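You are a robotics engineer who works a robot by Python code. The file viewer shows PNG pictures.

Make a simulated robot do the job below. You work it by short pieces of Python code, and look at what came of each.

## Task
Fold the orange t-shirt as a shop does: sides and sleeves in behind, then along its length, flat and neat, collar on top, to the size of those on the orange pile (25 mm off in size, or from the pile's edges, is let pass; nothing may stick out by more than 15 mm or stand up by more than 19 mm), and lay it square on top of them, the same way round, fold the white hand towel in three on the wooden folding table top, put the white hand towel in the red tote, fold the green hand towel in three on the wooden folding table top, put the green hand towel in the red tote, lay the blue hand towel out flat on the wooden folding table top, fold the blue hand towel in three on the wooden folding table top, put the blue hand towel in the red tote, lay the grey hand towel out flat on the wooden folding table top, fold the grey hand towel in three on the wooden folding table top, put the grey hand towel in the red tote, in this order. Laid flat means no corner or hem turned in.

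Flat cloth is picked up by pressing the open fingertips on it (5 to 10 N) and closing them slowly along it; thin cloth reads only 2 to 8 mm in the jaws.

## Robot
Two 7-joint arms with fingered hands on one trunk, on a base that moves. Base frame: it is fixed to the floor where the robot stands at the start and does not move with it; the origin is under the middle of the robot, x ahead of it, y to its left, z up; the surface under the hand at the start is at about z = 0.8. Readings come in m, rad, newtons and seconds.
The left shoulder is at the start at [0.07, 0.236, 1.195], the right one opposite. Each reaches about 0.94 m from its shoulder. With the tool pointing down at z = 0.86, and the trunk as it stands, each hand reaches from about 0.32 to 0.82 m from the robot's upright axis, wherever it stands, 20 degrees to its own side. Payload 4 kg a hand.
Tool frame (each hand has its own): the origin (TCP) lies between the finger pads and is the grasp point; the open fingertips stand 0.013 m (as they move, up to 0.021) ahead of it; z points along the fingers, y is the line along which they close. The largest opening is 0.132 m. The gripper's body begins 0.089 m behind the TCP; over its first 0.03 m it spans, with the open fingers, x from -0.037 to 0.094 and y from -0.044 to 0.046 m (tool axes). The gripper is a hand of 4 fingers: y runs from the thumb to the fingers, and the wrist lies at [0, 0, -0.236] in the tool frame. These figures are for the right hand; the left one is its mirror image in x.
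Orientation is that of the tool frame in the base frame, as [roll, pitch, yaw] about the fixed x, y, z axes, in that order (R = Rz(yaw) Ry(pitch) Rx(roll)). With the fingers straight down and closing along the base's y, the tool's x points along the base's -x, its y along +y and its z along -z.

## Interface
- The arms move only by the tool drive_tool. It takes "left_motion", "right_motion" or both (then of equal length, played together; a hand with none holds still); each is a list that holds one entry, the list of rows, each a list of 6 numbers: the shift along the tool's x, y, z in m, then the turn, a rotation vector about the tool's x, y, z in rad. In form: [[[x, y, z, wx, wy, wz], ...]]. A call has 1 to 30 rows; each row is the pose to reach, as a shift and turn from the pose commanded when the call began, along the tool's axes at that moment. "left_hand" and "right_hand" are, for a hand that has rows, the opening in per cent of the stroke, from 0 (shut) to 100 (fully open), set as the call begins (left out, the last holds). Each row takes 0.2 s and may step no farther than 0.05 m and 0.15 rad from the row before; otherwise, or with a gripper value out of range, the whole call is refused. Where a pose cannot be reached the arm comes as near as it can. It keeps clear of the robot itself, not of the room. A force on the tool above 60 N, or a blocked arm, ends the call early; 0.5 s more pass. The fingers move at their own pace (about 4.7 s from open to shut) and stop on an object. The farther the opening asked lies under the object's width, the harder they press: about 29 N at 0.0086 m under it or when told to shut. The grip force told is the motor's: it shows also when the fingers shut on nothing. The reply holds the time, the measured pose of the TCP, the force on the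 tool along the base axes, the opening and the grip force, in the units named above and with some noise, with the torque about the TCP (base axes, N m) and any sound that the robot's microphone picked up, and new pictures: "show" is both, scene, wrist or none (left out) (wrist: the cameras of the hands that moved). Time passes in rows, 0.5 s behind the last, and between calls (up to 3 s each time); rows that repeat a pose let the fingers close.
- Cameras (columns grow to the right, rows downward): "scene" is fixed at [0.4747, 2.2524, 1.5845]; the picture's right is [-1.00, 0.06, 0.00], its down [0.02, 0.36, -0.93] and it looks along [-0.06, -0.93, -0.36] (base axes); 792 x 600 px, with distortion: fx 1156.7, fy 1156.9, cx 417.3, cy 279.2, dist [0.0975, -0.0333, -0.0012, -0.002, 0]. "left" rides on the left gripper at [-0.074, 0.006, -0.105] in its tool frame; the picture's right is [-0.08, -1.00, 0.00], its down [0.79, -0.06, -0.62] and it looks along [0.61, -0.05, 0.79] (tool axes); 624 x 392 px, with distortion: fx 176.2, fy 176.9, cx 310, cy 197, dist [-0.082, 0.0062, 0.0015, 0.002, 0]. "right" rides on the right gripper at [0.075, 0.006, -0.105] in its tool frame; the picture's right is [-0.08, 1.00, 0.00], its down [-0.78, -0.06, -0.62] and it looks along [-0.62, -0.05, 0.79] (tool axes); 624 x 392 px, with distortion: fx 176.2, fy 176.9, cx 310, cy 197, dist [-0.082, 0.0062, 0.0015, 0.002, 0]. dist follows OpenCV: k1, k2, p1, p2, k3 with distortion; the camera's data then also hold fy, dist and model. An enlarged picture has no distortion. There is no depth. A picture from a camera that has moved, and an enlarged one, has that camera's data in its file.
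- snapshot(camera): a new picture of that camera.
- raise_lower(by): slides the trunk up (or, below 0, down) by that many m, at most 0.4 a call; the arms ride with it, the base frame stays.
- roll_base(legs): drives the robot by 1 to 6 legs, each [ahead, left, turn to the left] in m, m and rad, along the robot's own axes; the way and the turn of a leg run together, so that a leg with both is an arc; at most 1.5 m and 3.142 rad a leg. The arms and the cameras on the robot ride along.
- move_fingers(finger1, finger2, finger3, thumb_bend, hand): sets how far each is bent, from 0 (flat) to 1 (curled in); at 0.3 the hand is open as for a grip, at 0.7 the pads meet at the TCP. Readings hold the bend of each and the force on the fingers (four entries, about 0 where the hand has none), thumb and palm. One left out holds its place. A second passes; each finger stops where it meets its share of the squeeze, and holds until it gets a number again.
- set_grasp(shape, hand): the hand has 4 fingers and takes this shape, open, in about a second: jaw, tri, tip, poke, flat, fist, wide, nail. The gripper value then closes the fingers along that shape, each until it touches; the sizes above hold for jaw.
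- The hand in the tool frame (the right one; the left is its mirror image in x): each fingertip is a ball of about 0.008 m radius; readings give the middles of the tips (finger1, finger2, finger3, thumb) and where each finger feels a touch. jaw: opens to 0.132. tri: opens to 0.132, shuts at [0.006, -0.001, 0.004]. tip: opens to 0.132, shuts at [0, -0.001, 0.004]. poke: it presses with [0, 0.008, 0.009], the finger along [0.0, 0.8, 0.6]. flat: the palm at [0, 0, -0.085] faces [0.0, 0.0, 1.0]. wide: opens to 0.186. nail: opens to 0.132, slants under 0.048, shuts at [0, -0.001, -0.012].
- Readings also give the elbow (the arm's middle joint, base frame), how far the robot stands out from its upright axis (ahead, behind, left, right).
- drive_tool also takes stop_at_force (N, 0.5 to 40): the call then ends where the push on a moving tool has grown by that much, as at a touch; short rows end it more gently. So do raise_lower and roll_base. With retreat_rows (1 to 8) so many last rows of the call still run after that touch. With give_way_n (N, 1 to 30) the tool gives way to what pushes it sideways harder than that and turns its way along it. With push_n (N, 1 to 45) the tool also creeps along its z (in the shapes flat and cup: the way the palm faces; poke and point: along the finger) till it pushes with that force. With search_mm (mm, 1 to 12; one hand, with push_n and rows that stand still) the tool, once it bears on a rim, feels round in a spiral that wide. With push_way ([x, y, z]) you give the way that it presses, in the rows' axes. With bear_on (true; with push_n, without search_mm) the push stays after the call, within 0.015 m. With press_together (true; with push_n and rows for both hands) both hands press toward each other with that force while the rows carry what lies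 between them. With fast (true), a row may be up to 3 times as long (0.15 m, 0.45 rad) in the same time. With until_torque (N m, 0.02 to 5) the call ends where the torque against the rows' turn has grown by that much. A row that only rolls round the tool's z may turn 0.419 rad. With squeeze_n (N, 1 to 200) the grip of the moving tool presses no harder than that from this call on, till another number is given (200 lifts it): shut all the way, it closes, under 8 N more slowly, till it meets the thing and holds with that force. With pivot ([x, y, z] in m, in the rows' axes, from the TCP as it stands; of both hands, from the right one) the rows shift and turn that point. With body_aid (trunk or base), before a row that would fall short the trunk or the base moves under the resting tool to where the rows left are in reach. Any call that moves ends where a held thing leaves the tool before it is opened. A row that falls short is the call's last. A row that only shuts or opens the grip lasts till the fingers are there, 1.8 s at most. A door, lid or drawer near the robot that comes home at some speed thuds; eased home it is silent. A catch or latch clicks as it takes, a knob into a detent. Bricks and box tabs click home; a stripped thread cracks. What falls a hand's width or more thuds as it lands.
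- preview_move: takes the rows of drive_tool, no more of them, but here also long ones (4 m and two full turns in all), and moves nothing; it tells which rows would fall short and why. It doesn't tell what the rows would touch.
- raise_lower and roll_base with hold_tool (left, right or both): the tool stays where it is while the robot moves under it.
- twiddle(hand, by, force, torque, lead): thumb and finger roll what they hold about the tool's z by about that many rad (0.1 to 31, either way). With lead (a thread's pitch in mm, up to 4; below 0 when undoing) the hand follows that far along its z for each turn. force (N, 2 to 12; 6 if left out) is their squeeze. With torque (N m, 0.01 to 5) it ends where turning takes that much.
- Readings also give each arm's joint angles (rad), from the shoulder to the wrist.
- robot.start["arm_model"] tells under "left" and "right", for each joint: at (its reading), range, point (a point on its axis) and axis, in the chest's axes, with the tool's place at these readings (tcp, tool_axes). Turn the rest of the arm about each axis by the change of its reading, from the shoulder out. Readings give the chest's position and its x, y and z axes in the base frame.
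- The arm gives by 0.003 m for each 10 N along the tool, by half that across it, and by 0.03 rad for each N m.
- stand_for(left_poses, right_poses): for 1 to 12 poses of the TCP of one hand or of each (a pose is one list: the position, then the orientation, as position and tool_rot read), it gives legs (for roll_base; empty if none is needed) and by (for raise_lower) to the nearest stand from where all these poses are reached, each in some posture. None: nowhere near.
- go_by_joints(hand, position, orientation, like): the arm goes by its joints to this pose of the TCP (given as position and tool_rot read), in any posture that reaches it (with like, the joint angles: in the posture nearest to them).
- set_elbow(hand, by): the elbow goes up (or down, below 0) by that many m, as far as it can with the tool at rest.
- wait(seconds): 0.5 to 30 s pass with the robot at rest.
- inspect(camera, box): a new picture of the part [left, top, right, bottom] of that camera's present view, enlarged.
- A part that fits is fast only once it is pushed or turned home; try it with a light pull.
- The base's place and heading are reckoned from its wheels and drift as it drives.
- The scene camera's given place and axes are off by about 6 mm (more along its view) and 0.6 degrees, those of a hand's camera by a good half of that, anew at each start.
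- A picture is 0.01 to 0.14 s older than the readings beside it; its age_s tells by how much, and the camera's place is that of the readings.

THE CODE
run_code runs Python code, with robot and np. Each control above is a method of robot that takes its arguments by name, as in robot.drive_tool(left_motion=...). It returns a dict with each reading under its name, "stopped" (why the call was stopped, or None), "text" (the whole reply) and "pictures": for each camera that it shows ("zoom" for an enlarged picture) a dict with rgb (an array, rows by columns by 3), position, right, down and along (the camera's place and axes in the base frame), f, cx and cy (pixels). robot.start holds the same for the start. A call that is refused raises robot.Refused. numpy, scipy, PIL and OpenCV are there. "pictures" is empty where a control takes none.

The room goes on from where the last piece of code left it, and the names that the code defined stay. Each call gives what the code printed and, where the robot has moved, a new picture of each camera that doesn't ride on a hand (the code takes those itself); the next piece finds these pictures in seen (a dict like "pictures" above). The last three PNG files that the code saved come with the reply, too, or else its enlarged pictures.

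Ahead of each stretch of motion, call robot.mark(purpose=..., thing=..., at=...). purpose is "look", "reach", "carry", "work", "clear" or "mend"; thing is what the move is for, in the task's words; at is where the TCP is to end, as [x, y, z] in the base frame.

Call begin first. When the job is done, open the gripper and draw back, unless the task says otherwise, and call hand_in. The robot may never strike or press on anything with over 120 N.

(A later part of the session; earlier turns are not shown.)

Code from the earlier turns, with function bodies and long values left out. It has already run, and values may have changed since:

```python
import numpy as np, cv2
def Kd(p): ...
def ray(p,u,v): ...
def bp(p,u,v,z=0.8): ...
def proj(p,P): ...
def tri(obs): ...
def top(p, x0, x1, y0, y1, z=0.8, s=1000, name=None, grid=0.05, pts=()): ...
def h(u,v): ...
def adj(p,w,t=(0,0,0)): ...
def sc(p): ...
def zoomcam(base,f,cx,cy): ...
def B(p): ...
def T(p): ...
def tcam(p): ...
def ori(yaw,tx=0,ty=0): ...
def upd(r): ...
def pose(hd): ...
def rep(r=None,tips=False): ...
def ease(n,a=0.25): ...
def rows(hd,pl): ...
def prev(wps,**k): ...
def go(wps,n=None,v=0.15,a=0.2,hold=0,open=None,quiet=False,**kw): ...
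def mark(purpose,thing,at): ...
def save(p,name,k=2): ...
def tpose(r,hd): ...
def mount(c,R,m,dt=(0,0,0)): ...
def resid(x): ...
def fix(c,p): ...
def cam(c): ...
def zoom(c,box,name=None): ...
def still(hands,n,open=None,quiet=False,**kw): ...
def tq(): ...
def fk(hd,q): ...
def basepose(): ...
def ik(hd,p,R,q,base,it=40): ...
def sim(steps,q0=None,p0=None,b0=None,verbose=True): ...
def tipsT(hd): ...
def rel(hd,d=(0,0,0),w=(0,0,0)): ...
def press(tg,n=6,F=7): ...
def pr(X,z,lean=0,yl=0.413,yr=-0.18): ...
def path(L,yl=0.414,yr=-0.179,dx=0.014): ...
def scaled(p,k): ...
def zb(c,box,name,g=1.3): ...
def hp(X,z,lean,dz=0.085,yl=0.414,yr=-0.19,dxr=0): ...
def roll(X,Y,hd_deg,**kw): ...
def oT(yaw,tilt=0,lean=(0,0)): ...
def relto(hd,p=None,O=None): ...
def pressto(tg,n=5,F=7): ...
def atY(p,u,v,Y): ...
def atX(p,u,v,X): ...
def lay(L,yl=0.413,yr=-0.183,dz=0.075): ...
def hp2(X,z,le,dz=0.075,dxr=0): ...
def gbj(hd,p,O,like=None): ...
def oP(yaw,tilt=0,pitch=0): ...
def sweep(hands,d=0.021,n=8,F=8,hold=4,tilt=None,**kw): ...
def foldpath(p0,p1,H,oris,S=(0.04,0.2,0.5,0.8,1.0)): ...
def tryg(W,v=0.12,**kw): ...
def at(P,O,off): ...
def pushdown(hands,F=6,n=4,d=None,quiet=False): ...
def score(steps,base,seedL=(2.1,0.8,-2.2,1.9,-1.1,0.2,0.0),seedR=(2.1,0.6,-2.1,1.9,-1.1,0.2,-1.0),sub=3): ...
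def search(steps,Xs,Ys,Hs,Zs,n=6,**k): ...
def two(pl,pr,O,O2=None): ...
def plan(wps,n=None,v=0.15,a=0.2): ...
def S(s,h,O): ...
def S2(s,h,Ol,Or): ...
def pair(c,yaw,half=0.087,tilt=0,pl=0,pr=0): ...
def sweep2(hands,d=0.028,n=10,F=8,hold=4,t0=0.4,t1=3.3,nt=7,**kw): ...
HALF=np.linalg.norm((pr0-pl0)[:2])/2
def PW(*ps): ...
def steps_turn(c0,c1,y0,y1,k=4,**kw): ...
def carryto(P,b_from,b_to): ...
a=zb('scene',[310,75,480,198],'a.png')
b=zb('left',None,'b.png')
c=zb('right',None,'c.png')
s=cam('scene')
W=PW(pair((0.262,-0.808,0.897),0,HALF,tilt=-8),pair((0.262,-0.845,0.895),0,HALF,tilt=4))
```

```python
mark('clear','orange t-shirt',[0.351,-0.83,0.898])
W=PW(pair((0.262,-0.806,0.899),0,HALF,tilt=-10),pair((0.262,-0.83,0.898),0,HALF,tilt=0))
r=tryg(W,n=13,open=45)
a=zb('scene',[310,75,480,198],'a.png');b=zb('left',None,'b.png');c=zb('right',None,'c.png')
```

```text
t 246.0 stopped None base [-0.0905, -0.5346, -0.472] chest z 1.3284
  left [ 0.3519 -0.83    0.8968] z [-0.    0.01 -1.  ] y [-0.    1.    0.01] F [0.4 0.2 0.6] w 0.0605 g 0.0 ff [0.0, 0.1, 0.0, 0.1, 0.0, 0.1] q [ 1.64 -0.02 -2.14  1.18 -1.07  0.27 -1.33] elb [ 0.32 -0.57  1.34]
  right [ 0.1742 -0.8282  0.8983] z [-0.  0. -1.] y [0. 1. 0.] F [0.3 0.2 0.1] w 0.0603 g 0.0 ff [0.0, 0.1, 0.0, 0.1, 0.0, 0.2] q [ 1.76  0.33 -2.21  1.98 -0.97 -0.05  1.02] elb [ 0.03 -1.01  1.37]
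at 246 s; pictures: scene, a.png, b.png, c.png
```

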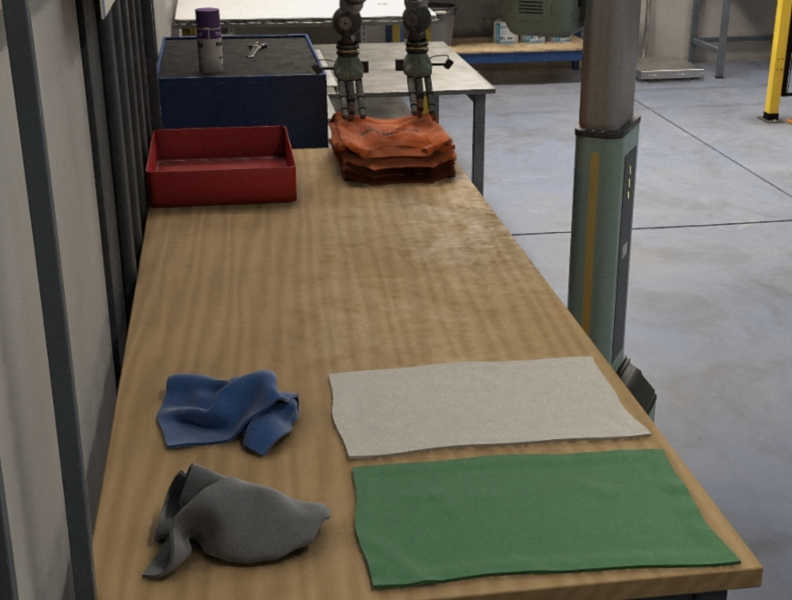

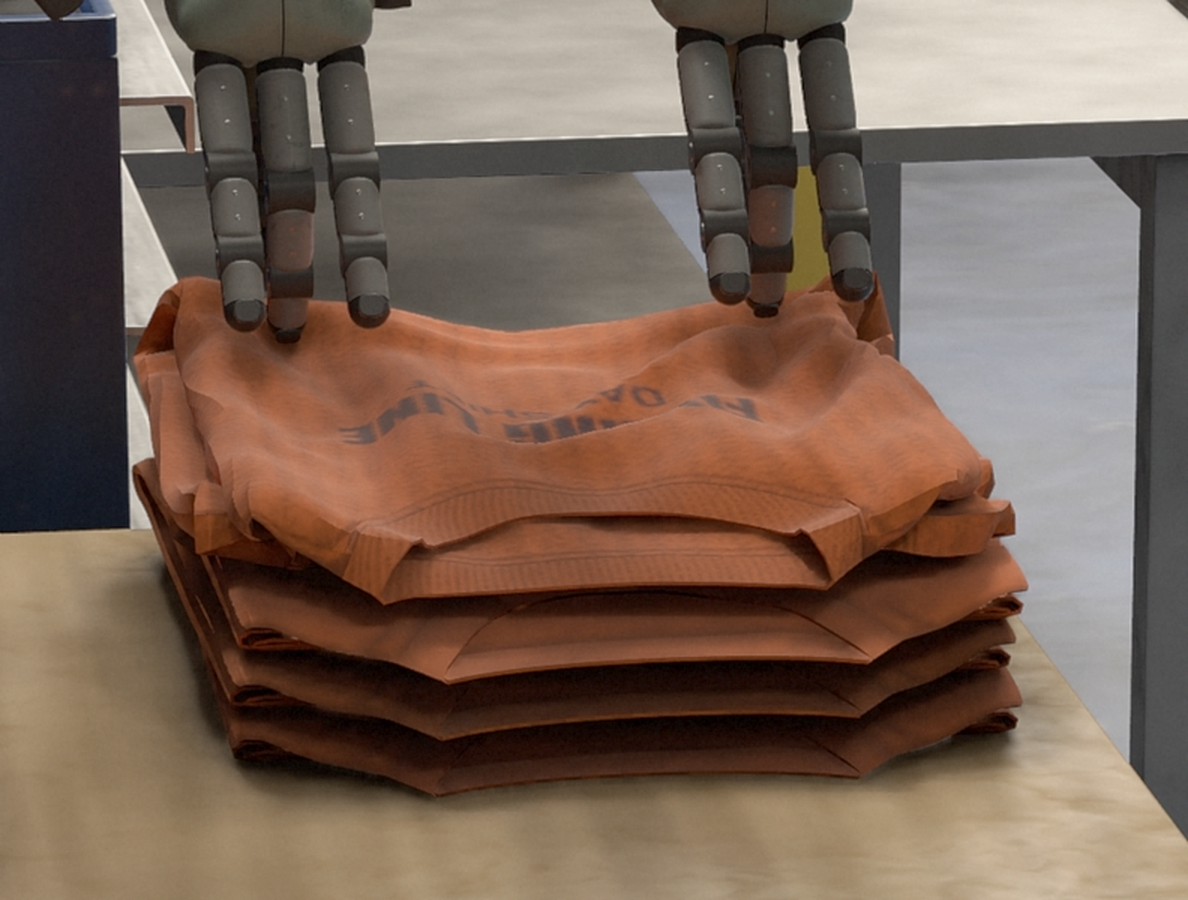

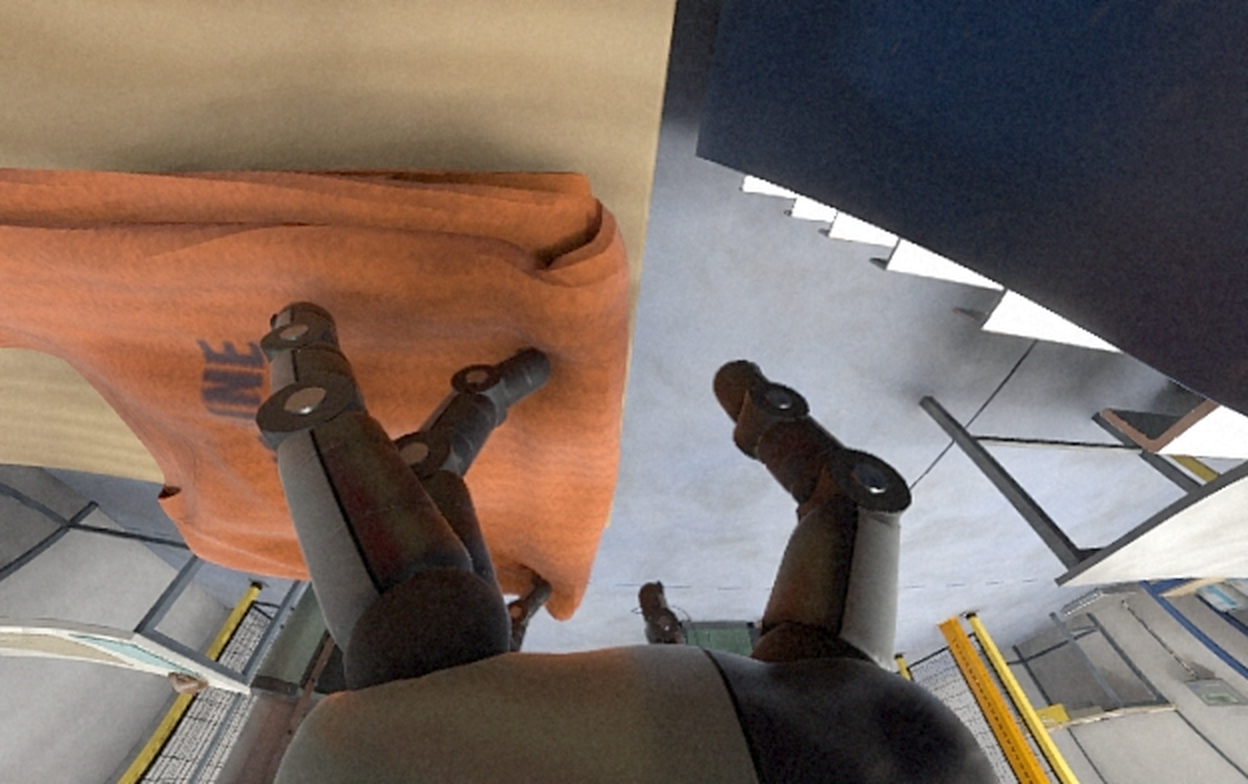

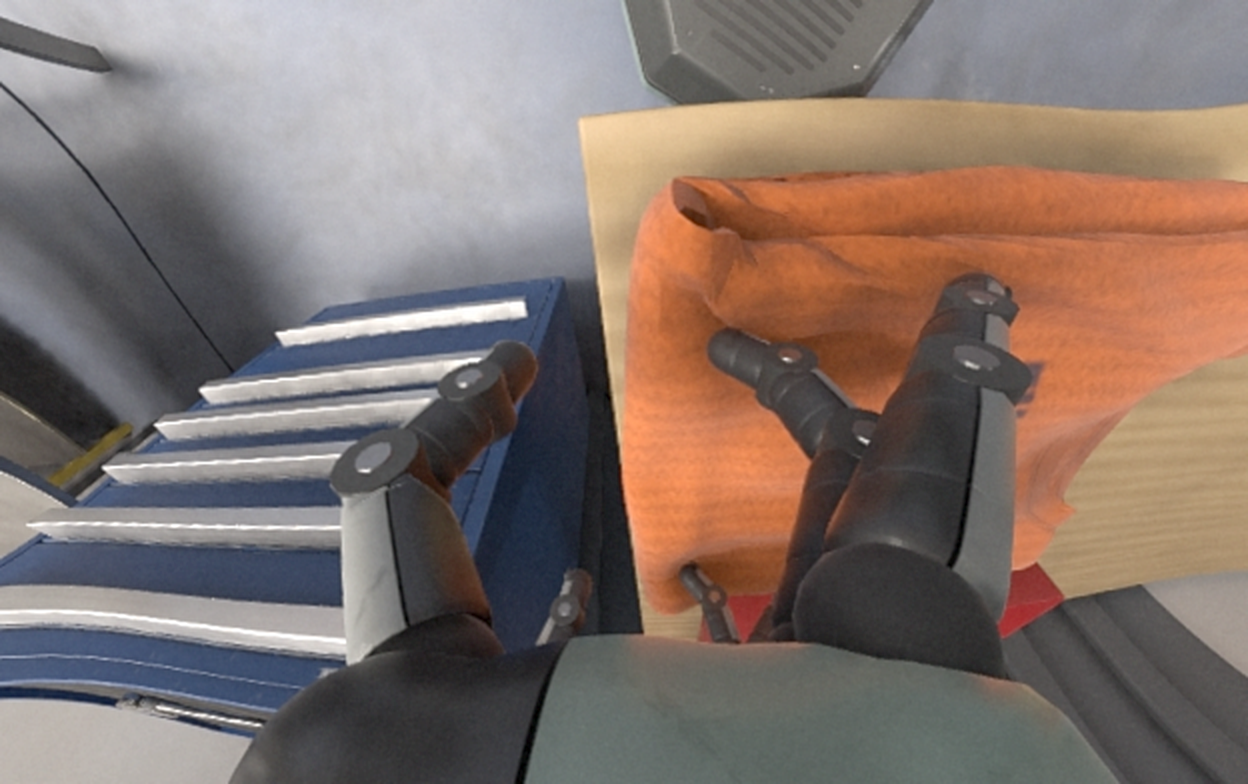

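```python
mark('clear','orange t-shirt',[0.36,-0.66,1.04])
W={'left':[((0.352,-0.825,0.94),oP(0)),((0.37,-0.65,1.04),oP(0))],'right':[((0.174,-0.825,0.94),oP(0)),((0.19,-0.66,1.04),oP(0))]}
r=tryg(W,v=0.15)
a=zb('scene',[315,85,475,198],'a.png');b=zb('left',[170,20,450,230],'b.png');c=zb('right',[170,20,450,230],'c.png')
```

```text
t 249.2 stopped None base [-0.0905, -0.5346, -0.472] chest z 1.3296
  left [ 0.3688 -0.6491  1.0395] z [ 0.   -0.01 -1.  ] y [-0.    1.   -0.01] F [ 0.6 -0.1  0.5] w 0.0605 g 0.2 ff [0.0, 0.0, 0.0, 0.0, 0.0, 0.1] q [ 1.96  0.58 -2.02  1.93 -1.24  0.22 -1.26] elb [ 0.38 -0.37  1.44]
  right [ 0.1895 -0.6596  1.0395] z [ 0. -0. -1.] y [-0.  1. -0.] F [ 0.6  0.  -0.2] w 0.0603 g 0.1 ff [0.0, 0.0, 0.1, 0.0, 0.1, 0.1] q [ 1.99 -0.   -1.86  2.04 -1.13  0.24  1.48] elb [ 0.08 -0.9   1.46]
at 249 s; pictures: scene, a.png, b.png, c.png
```

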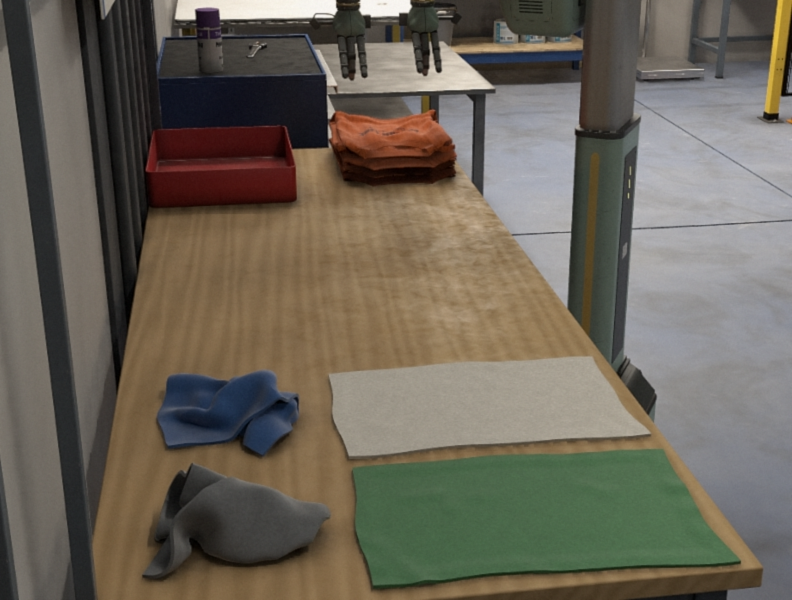

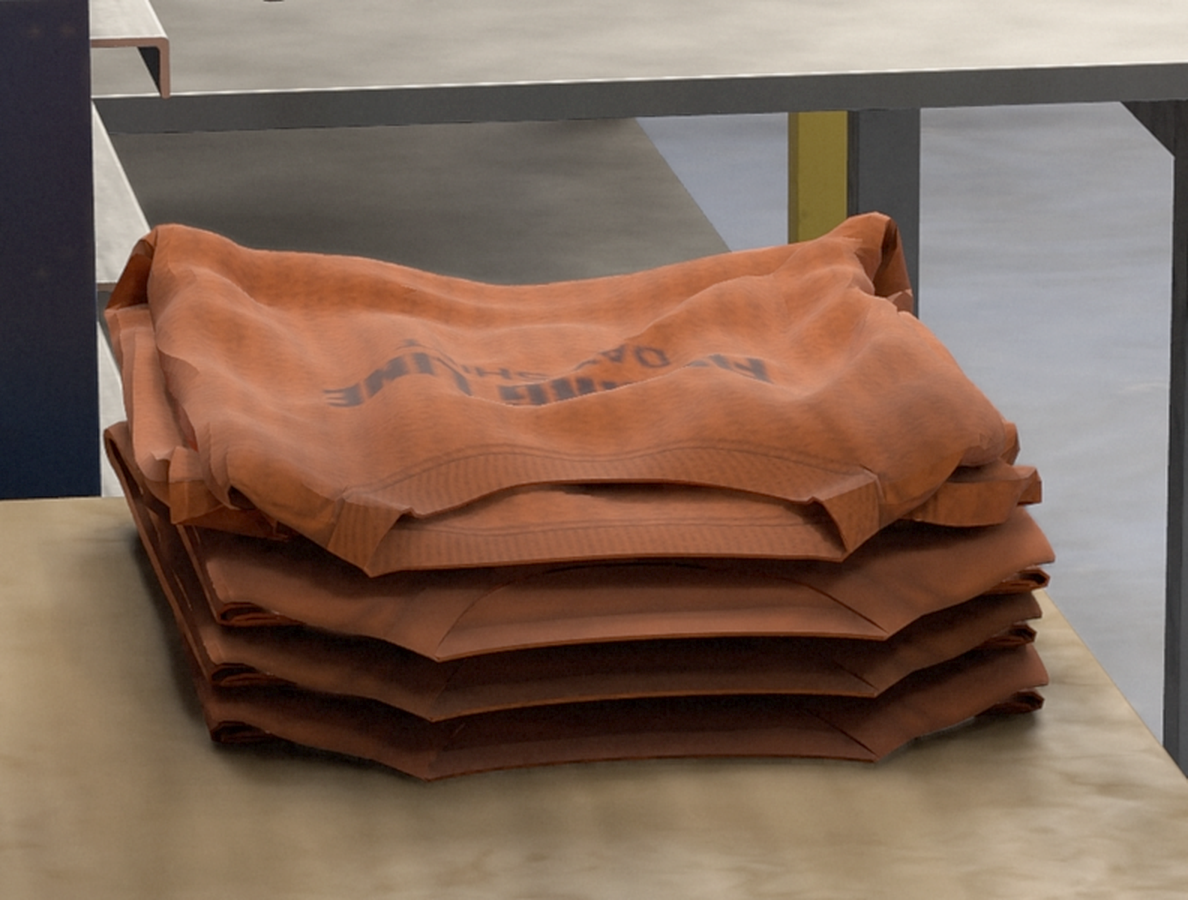

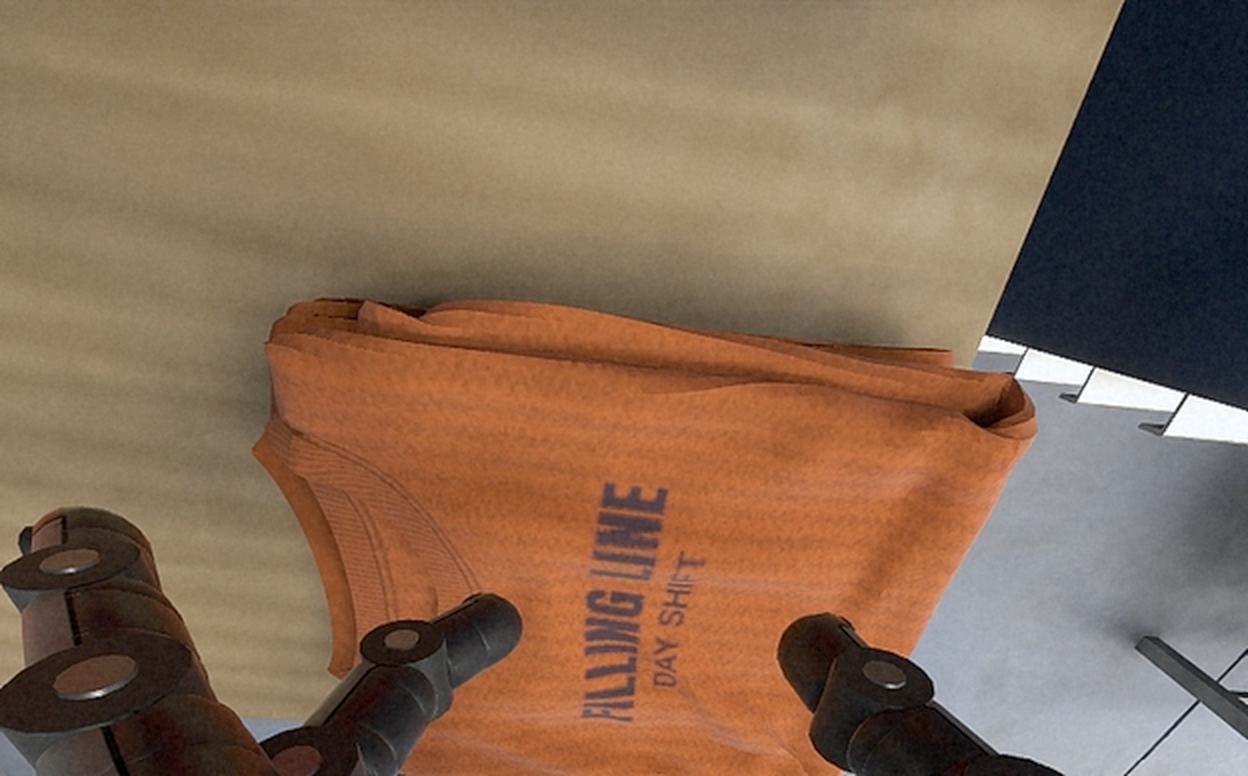

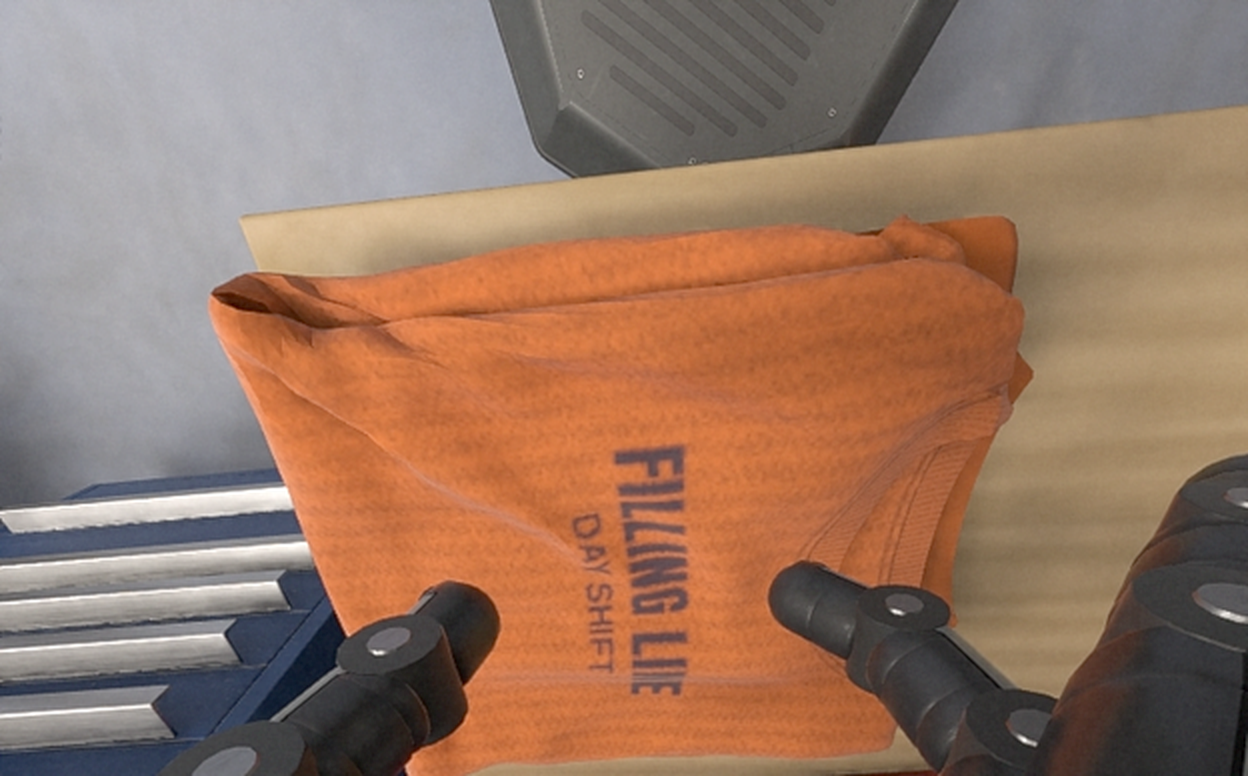

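```python
def show(n,P): print(n,np.round(P[0],4),np.round(P[1],4))
# pile's own marks, hand cameras
show('F top',tri([(b,583,716),(c,681,447)]));show('E top',tri([(b,607,484),(c,680,695)]))
show('D',tri([(b,655,686),(c,595,515)]));show('T',tri([(b,704,556),(c,592,673)]))
for nm,u,v,z in [('pile tip far L',251,450,0.849),('pile tip near L',329,672,0.849)]: print(nm,bp(b,u,v,z).round(3))
for nm,u,v,z in [('pile tip near R',1033,375,0.849),('pile tip far R',952,624,0.849),('pile sh near R',1015,225,0.858)]: print(nm,bp(c,u,v,z).round(3))
for z in (0.87,0.88,0.89,0.90):
    print(z,'L foldfar',bp(b,1036,420,z).round(3),'shfar',bp(b,265,345,z).round(3),'hembulge',bp(b,480,300,z).round(3),'| R foldnear',bp(c,209,297,z).round(3),'tipnear',bp(c,1012,408,z).round(3),'shnear',bp(c,965,265,z).round(3),'hem',bp(c,905,215,z).round(3),'bulge',bp(c,800,226,z).round(3))
for nm,u,v,Y in [('fold far top',165,225,-0.785),('fold near top',878,212,-0.785),('fold mid top',510,285,-0.785),('ridge near',750,277,-0.72),('sh far',235,450,-0.5),('sh near',1003,430,-0.5),('collar top',560,447,-0.52),('tip',370,576,-0.45),('valley',520,405,-0.6)]:
    print(nm,atY(a,u,v,Y).round(3))
top(b,0.1,0.45,-0.86,-0.42,z=0.882,s=2400,name='a.png');top(c,0.1,0.45,-0.86,-0.42,z=0.882,s=2400,name='b.png');PP=[a,b,c]
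```

```text
F top [ 0.2007 -0.6344  0.8857] [0.0042 0.0042]
E top [ 0.3501 -0.6394  0.8848] [0.0027 0.0027]
D [ 0.2291 -0.677   0.8868] [0.004 0.004]
T [ 0.321  -0.69    0.8941] [0.0031 0.0031]
pile tip far L [ 0.34  -0.454  0.849]
pile tip near L [ 0.194 -0.457  0.849]
pile tip near R [ 0.191 -0.468  0.849]
pile tip far R [ 0.334 -0.466  0.849]
pile sh near R [ 0.132 -0.501  0.858]
0.87 L foldfar [ 0.391 -0.836  0.87 ] shfar [ 0.393 -0.487  0.87 ] hembulge [ 0.417 -0.58   0.87 ] | R foldnear [ 0.131 -0.832  0.87 ] tipnear [ 0.199 -0.485  0.87 ] shnear [ 0.143 -0.523  0.87 ] hem [ 0.125 -0.55   0.87 ] bulge [ 0.126 -0.59   0.87 ]
0.88 L foldfar [ 0.393 -0.829  0.88 ] shfar [ 0.395 -0.493  0.88 ] hembulge [ 0.418 -0.582  0.88 ] | R foldnear [ 0.13  -0.825  0.88 ] tipnear [ 0.197 -0.492  0.88 ] shnear [ 0.142 -0.527  0.88 ] hem [ 0.125 -0.554  0.88 ] bulge [ 0.126 -0.592  0.88 ]
0.89 L foldfar [ 0.395 -0.822  0.89 ] shfar [ 0.397 -0.498  0.89 ] hembulge [ 0.419 -0.584  0.89 ] | R foldnear [ 0.13  -0.819  0.89 ] tipnear [ 0.194 -0.498  0.89 ] shnear [ 0.142 -0.532  0.89 ] hem [ 0.125 -0.558  0.89 ] bulge [ 0.126 -0.595  0.89 ]
0.9 L foldfar [ 0.397 -0.815  0.9  ] shfar [ 0.399 -0.504  0.9  ] hembulge [ 0.42  -0.586  0.9  ] | R foldnear [ 0.13  -0.812  0.9  ] tipnear [ 0.191 -0.504  0.9  ] shnear [ 0.141 -0.537  0.9  ] hem [ 0.125 -0.562  0.9  ] bulge [ 0.125 -0.597  0.9  ]
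fold far top [ 0.4   -0.785  0.911]
fold near top [ 0.144 -0.785  0.908]
fold mid top [ 0.277 -0.785  0.886]
ridge near [ 0.201 -0.72   0.901]
sh far [ 0.405 -0.5    0.9  ]
sh near [ 0.152 -0.5    0.898]
collar top [ 0.296 -0.52   0.893]
tip [ 0.367 -0.45   0.87 ]
valley [ 0.298 -0.6    0.887]
at 249 s; pictures: a.png, b.png
```

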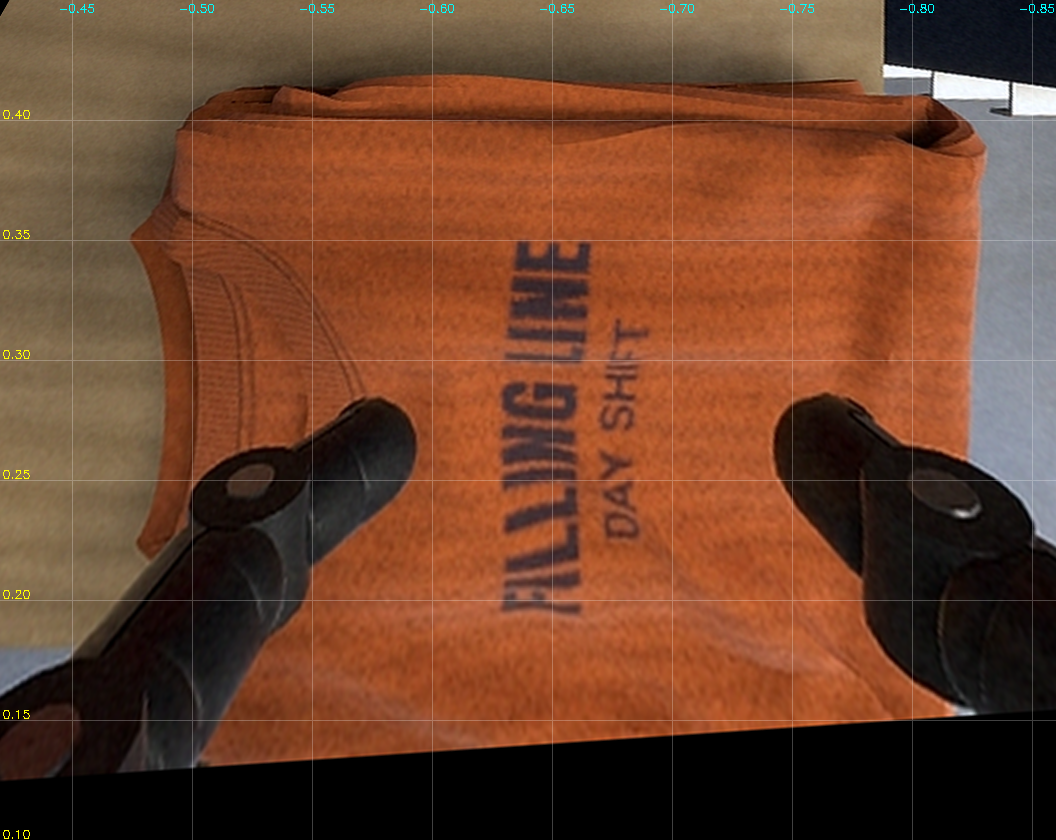

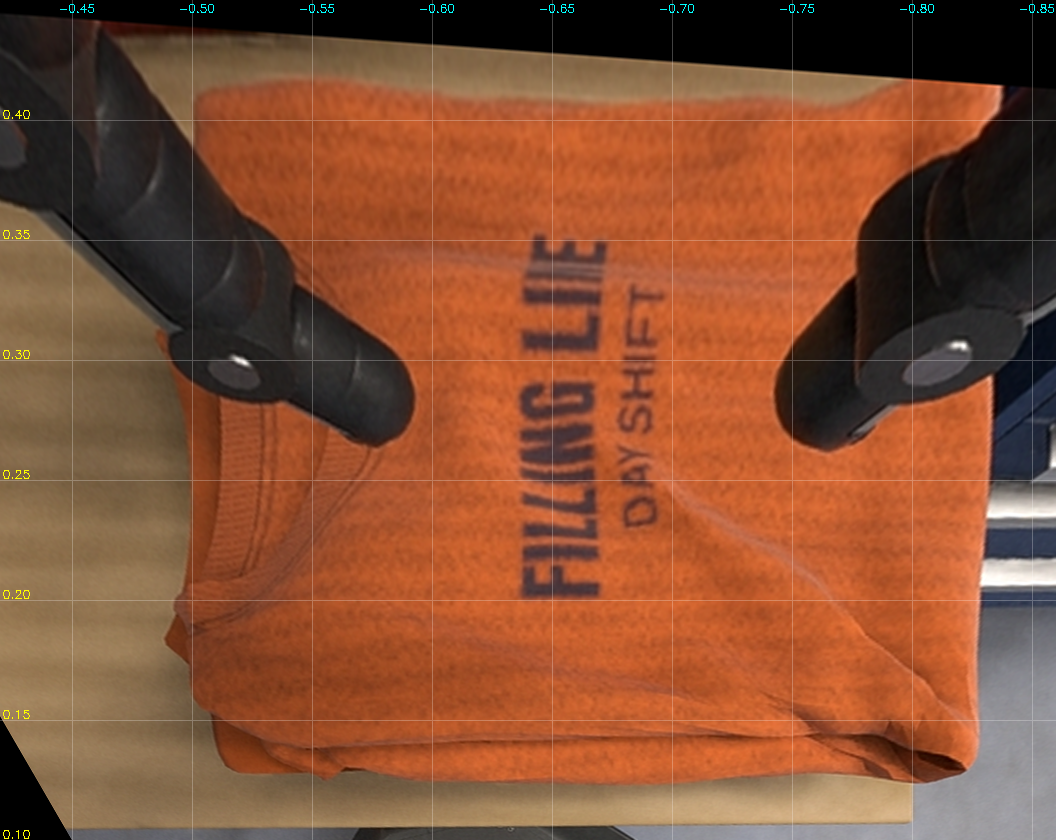

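```python
mark('work','orange t-shirt',[0.373,-0.604,0.887])
O=oP(0,0.3)
r=tryg({'left':[((0.368,-0.622,0.93),O),((0.368,-0.622,0.892),O)],'right':[((0.172,-0.625,0.93),O),((0.172,-0.625,0.892),O)]},n=11,open=90)
pressto({'left':(None,O),'right':(None,O)},n=5,F=4)
a=zb('scene',[315,85,475,198],'a.png');b=zb('left',None,'b.png');c=zb('right',None,'c.png')
```

```text
t 252.5 stopped None base [-0.0905, -0.5346, -0.472] chest z 1.3281
  left [ 0.3683 -0.6222  0.8928] z [-0. -0. -1.] y [-0.  1. -0.] F [ 0.2 -0.   0.5] w 0.1199 g 0.0 ff [0.0, 0.0, 0.1, 0.0, 0.0, 0.0] q [ 1.7   0.58 -2.16  1.86 -1.04 -0.03 -1.35] elb [ 0.39 -0.38  1.35]
  right [ 0.172  -0.6262  0.8927] z [-0. -0. -1.] y [ 0.01  1.   -0.  ] F [0.  0.2 0.4] w 0.1188 g 0.0 ff [0.0, 0.0, 0.0, 0.1, 0.0, 0.0] q [ 1.72 -0.19 -2.1   1.91 -1.   -0.04  1.5 ] elb [ 0.13 -0.86  1.36]
t 254.1 stopped None base [-0.0905, -0.5346, -0.472] chest z 1.3281
  left [ 0.3679 -0.6225  0.8879] z [-0. -0. -1.] y [-0.  1. -0.] F [0.1 0.3 1.2] w 0.1175 g 0.1 ff [0.0, 0.0, 0.0, 0.0, 0.0, 0.0] q [ 1.7   0.58 -2.17  1.85 -1.03 -0.04 -1.35] elb [ 0.39 -0.38  1.35]
  right [ 0.1721 -0.626   0.8881] z [-0.   -0.01 -1.  ] y [-0.    1.   -0.01] F [0.5 0.4 1.3] w 0.1188 g 0.0 ff [0.1, 0.0, 0.0, 0.0, 0.1, 0.0] q [ 1.71 -0.2  -2.11  1.9  -1.   -0.05  1.49] elb [ 0.13 -0.85  1.36]
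   left tool torque [-0.02  0.02 -0.01] tool F [-0.1  0.3 -1.2]
   right tool torque [0.03 0.07 0.01] tool F [-0.5  0.3 -1.3]
at 254 s; pictures: scene, a.png, b.png, c.png
```

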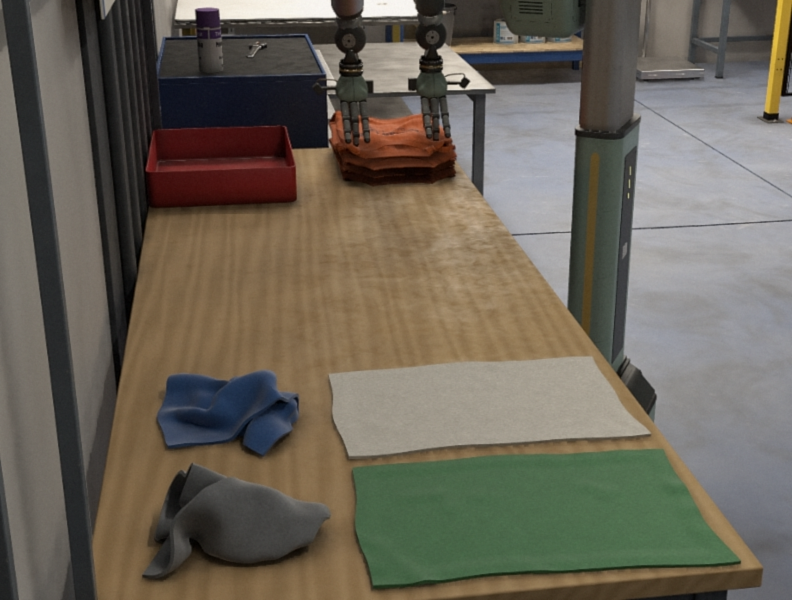

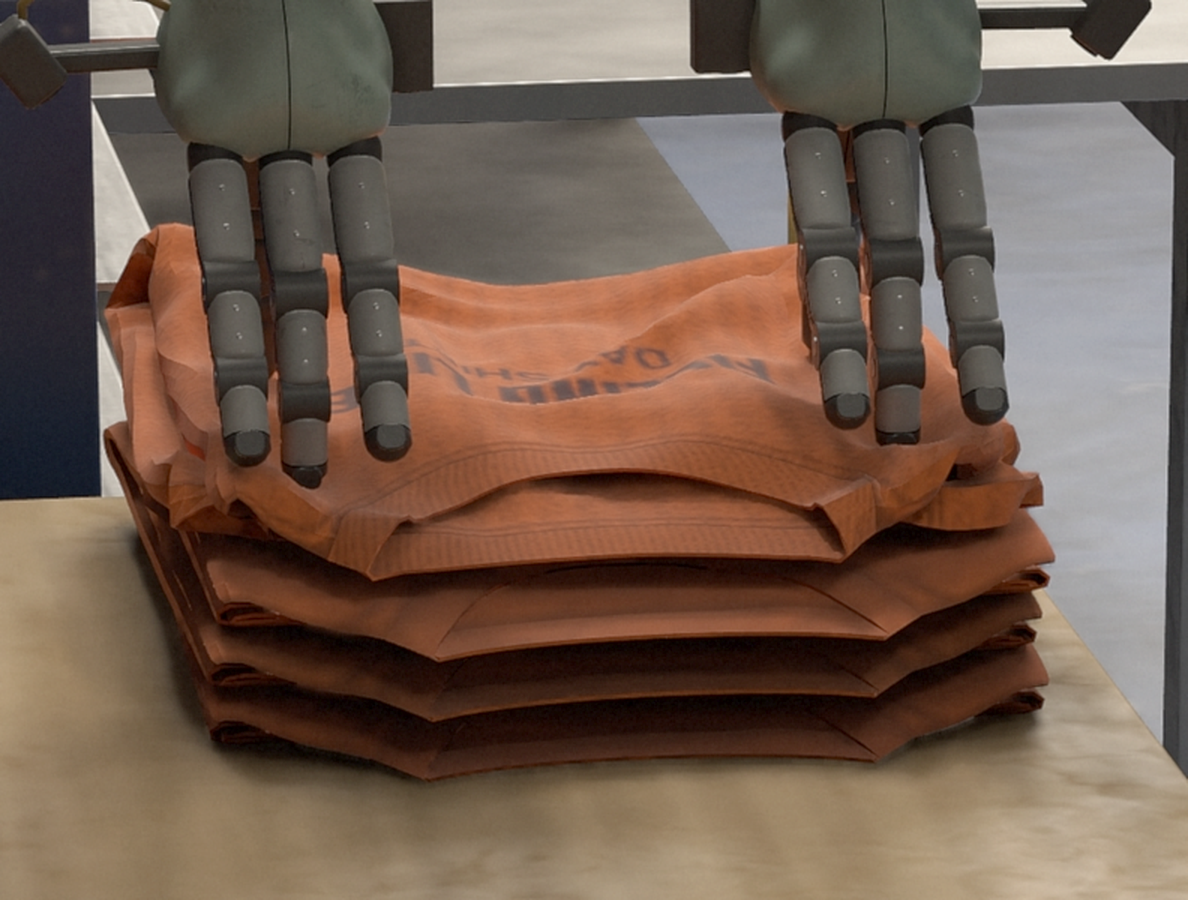

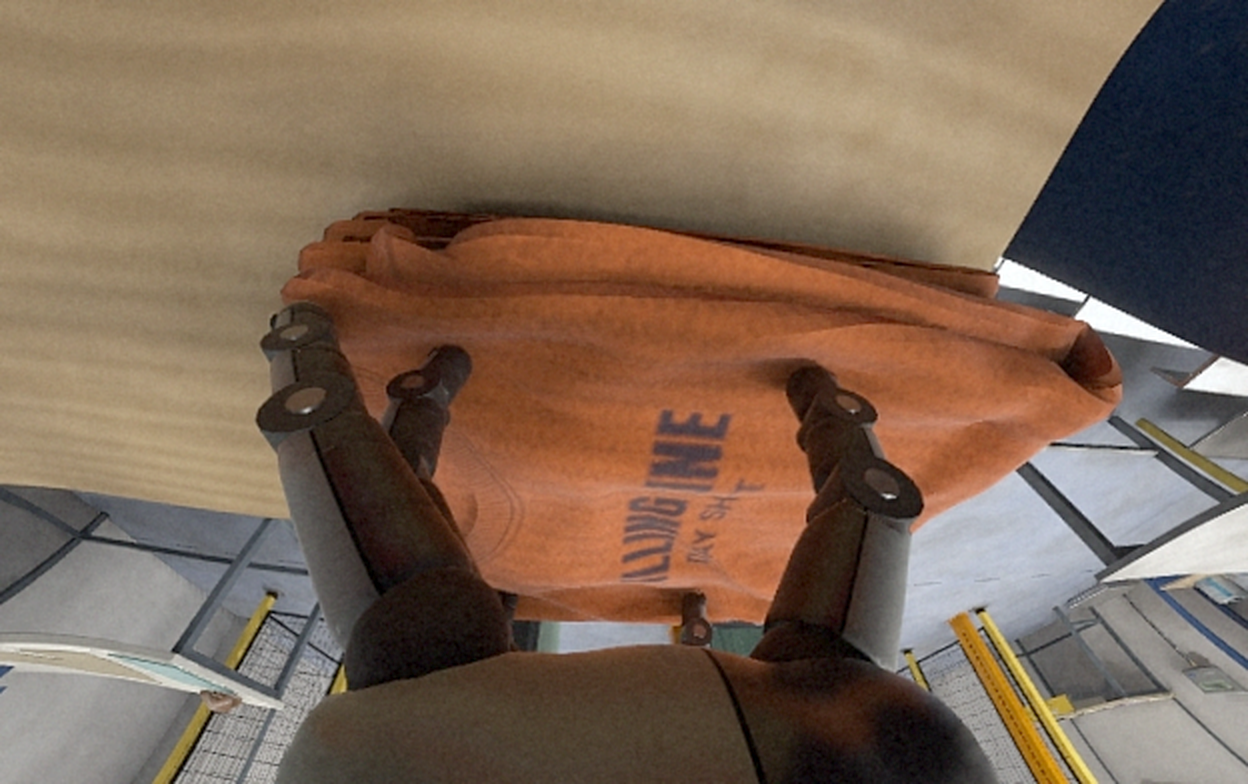

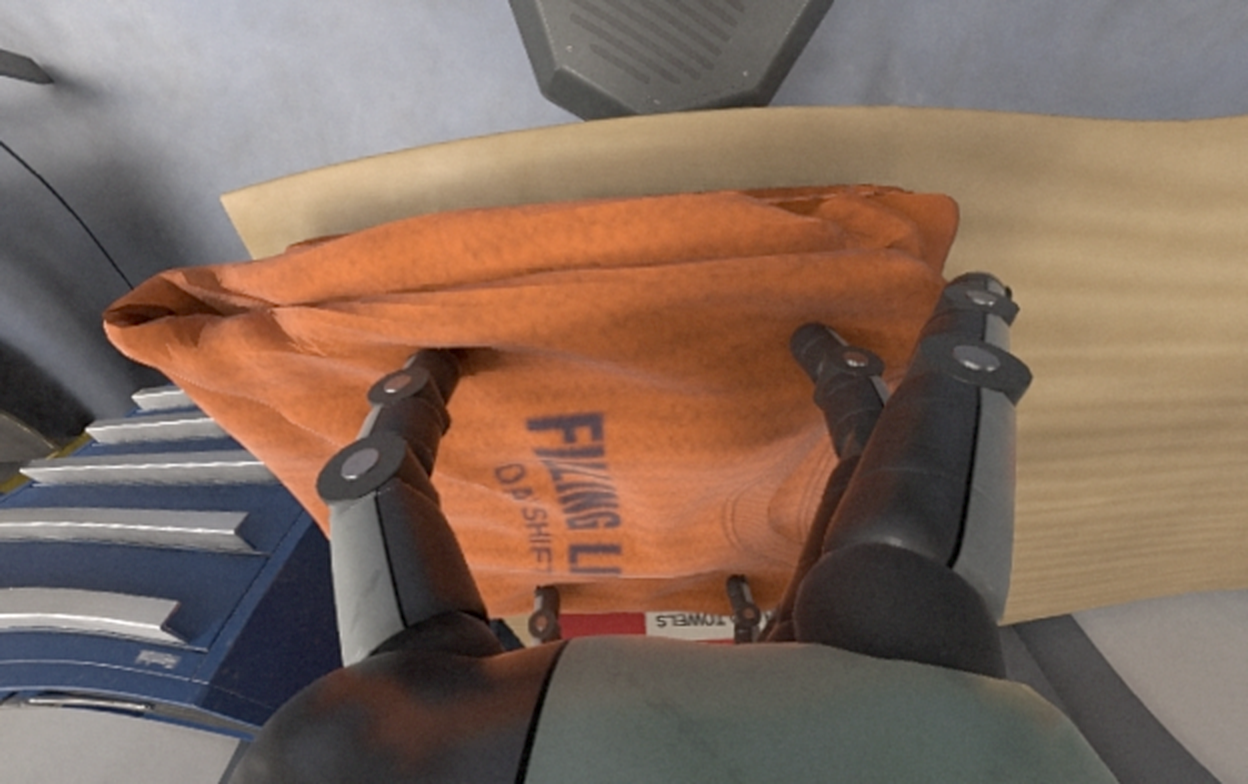

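```python
def drag(dd,F=3.5,pre=2,n=7):
    args={hd+'_motion':[[rel(hd,np.array(v)*max(0,(i+1-pre))/n) for i in range(pre+n)]] for hd,v in dd.items()}
    r=upd(robot.drive_tool(**args,push_n=F));rep();return r
drag({'left':(0.003,0.015,0),'right':(-0.008,0.019,0)},F=3.5)
a=zb('scene',[315,85,475,198],'a.png');b=zb('left',None,'b.png');c=zb('right',None,'c.png')
```

```text
t 256.5 stopped None base [-0.0905, -0.5346, -0.472] chest z 1.3281
  left [ 0.3713 -0.6079  0.8848] z [-0. -0. -1.] y [-0.  1. -0.] F [ 0.1 -1.3  2. ] w 0.1188 g 0.0 ff [0.0, 0.0, 0.1, 0.0, 0.1, 0.1] q [ 1.7   0.62 -2.18  1.86 -1.03 -0.05 -1.37] elb [ 0.39 -0.37  1.35]
  right [ 0.1641 -0.6071  0.8834] z [-0.   -0.01 -1.  ] y [-0.    1.   -0.01] F [ 0.5 -0.8  0.9] w 0.1173 g 0.0 ff [0.0, 0.0, 0.2, 0.0, 0.1, 0.0] q [ 1.68 -0.25 -2.1   1.89 -1.02 -0.06  1.53] elb [ 0.13 -0.84  1.35]
at 258 s; pictures: scene, a.png, b.png, c.png
```

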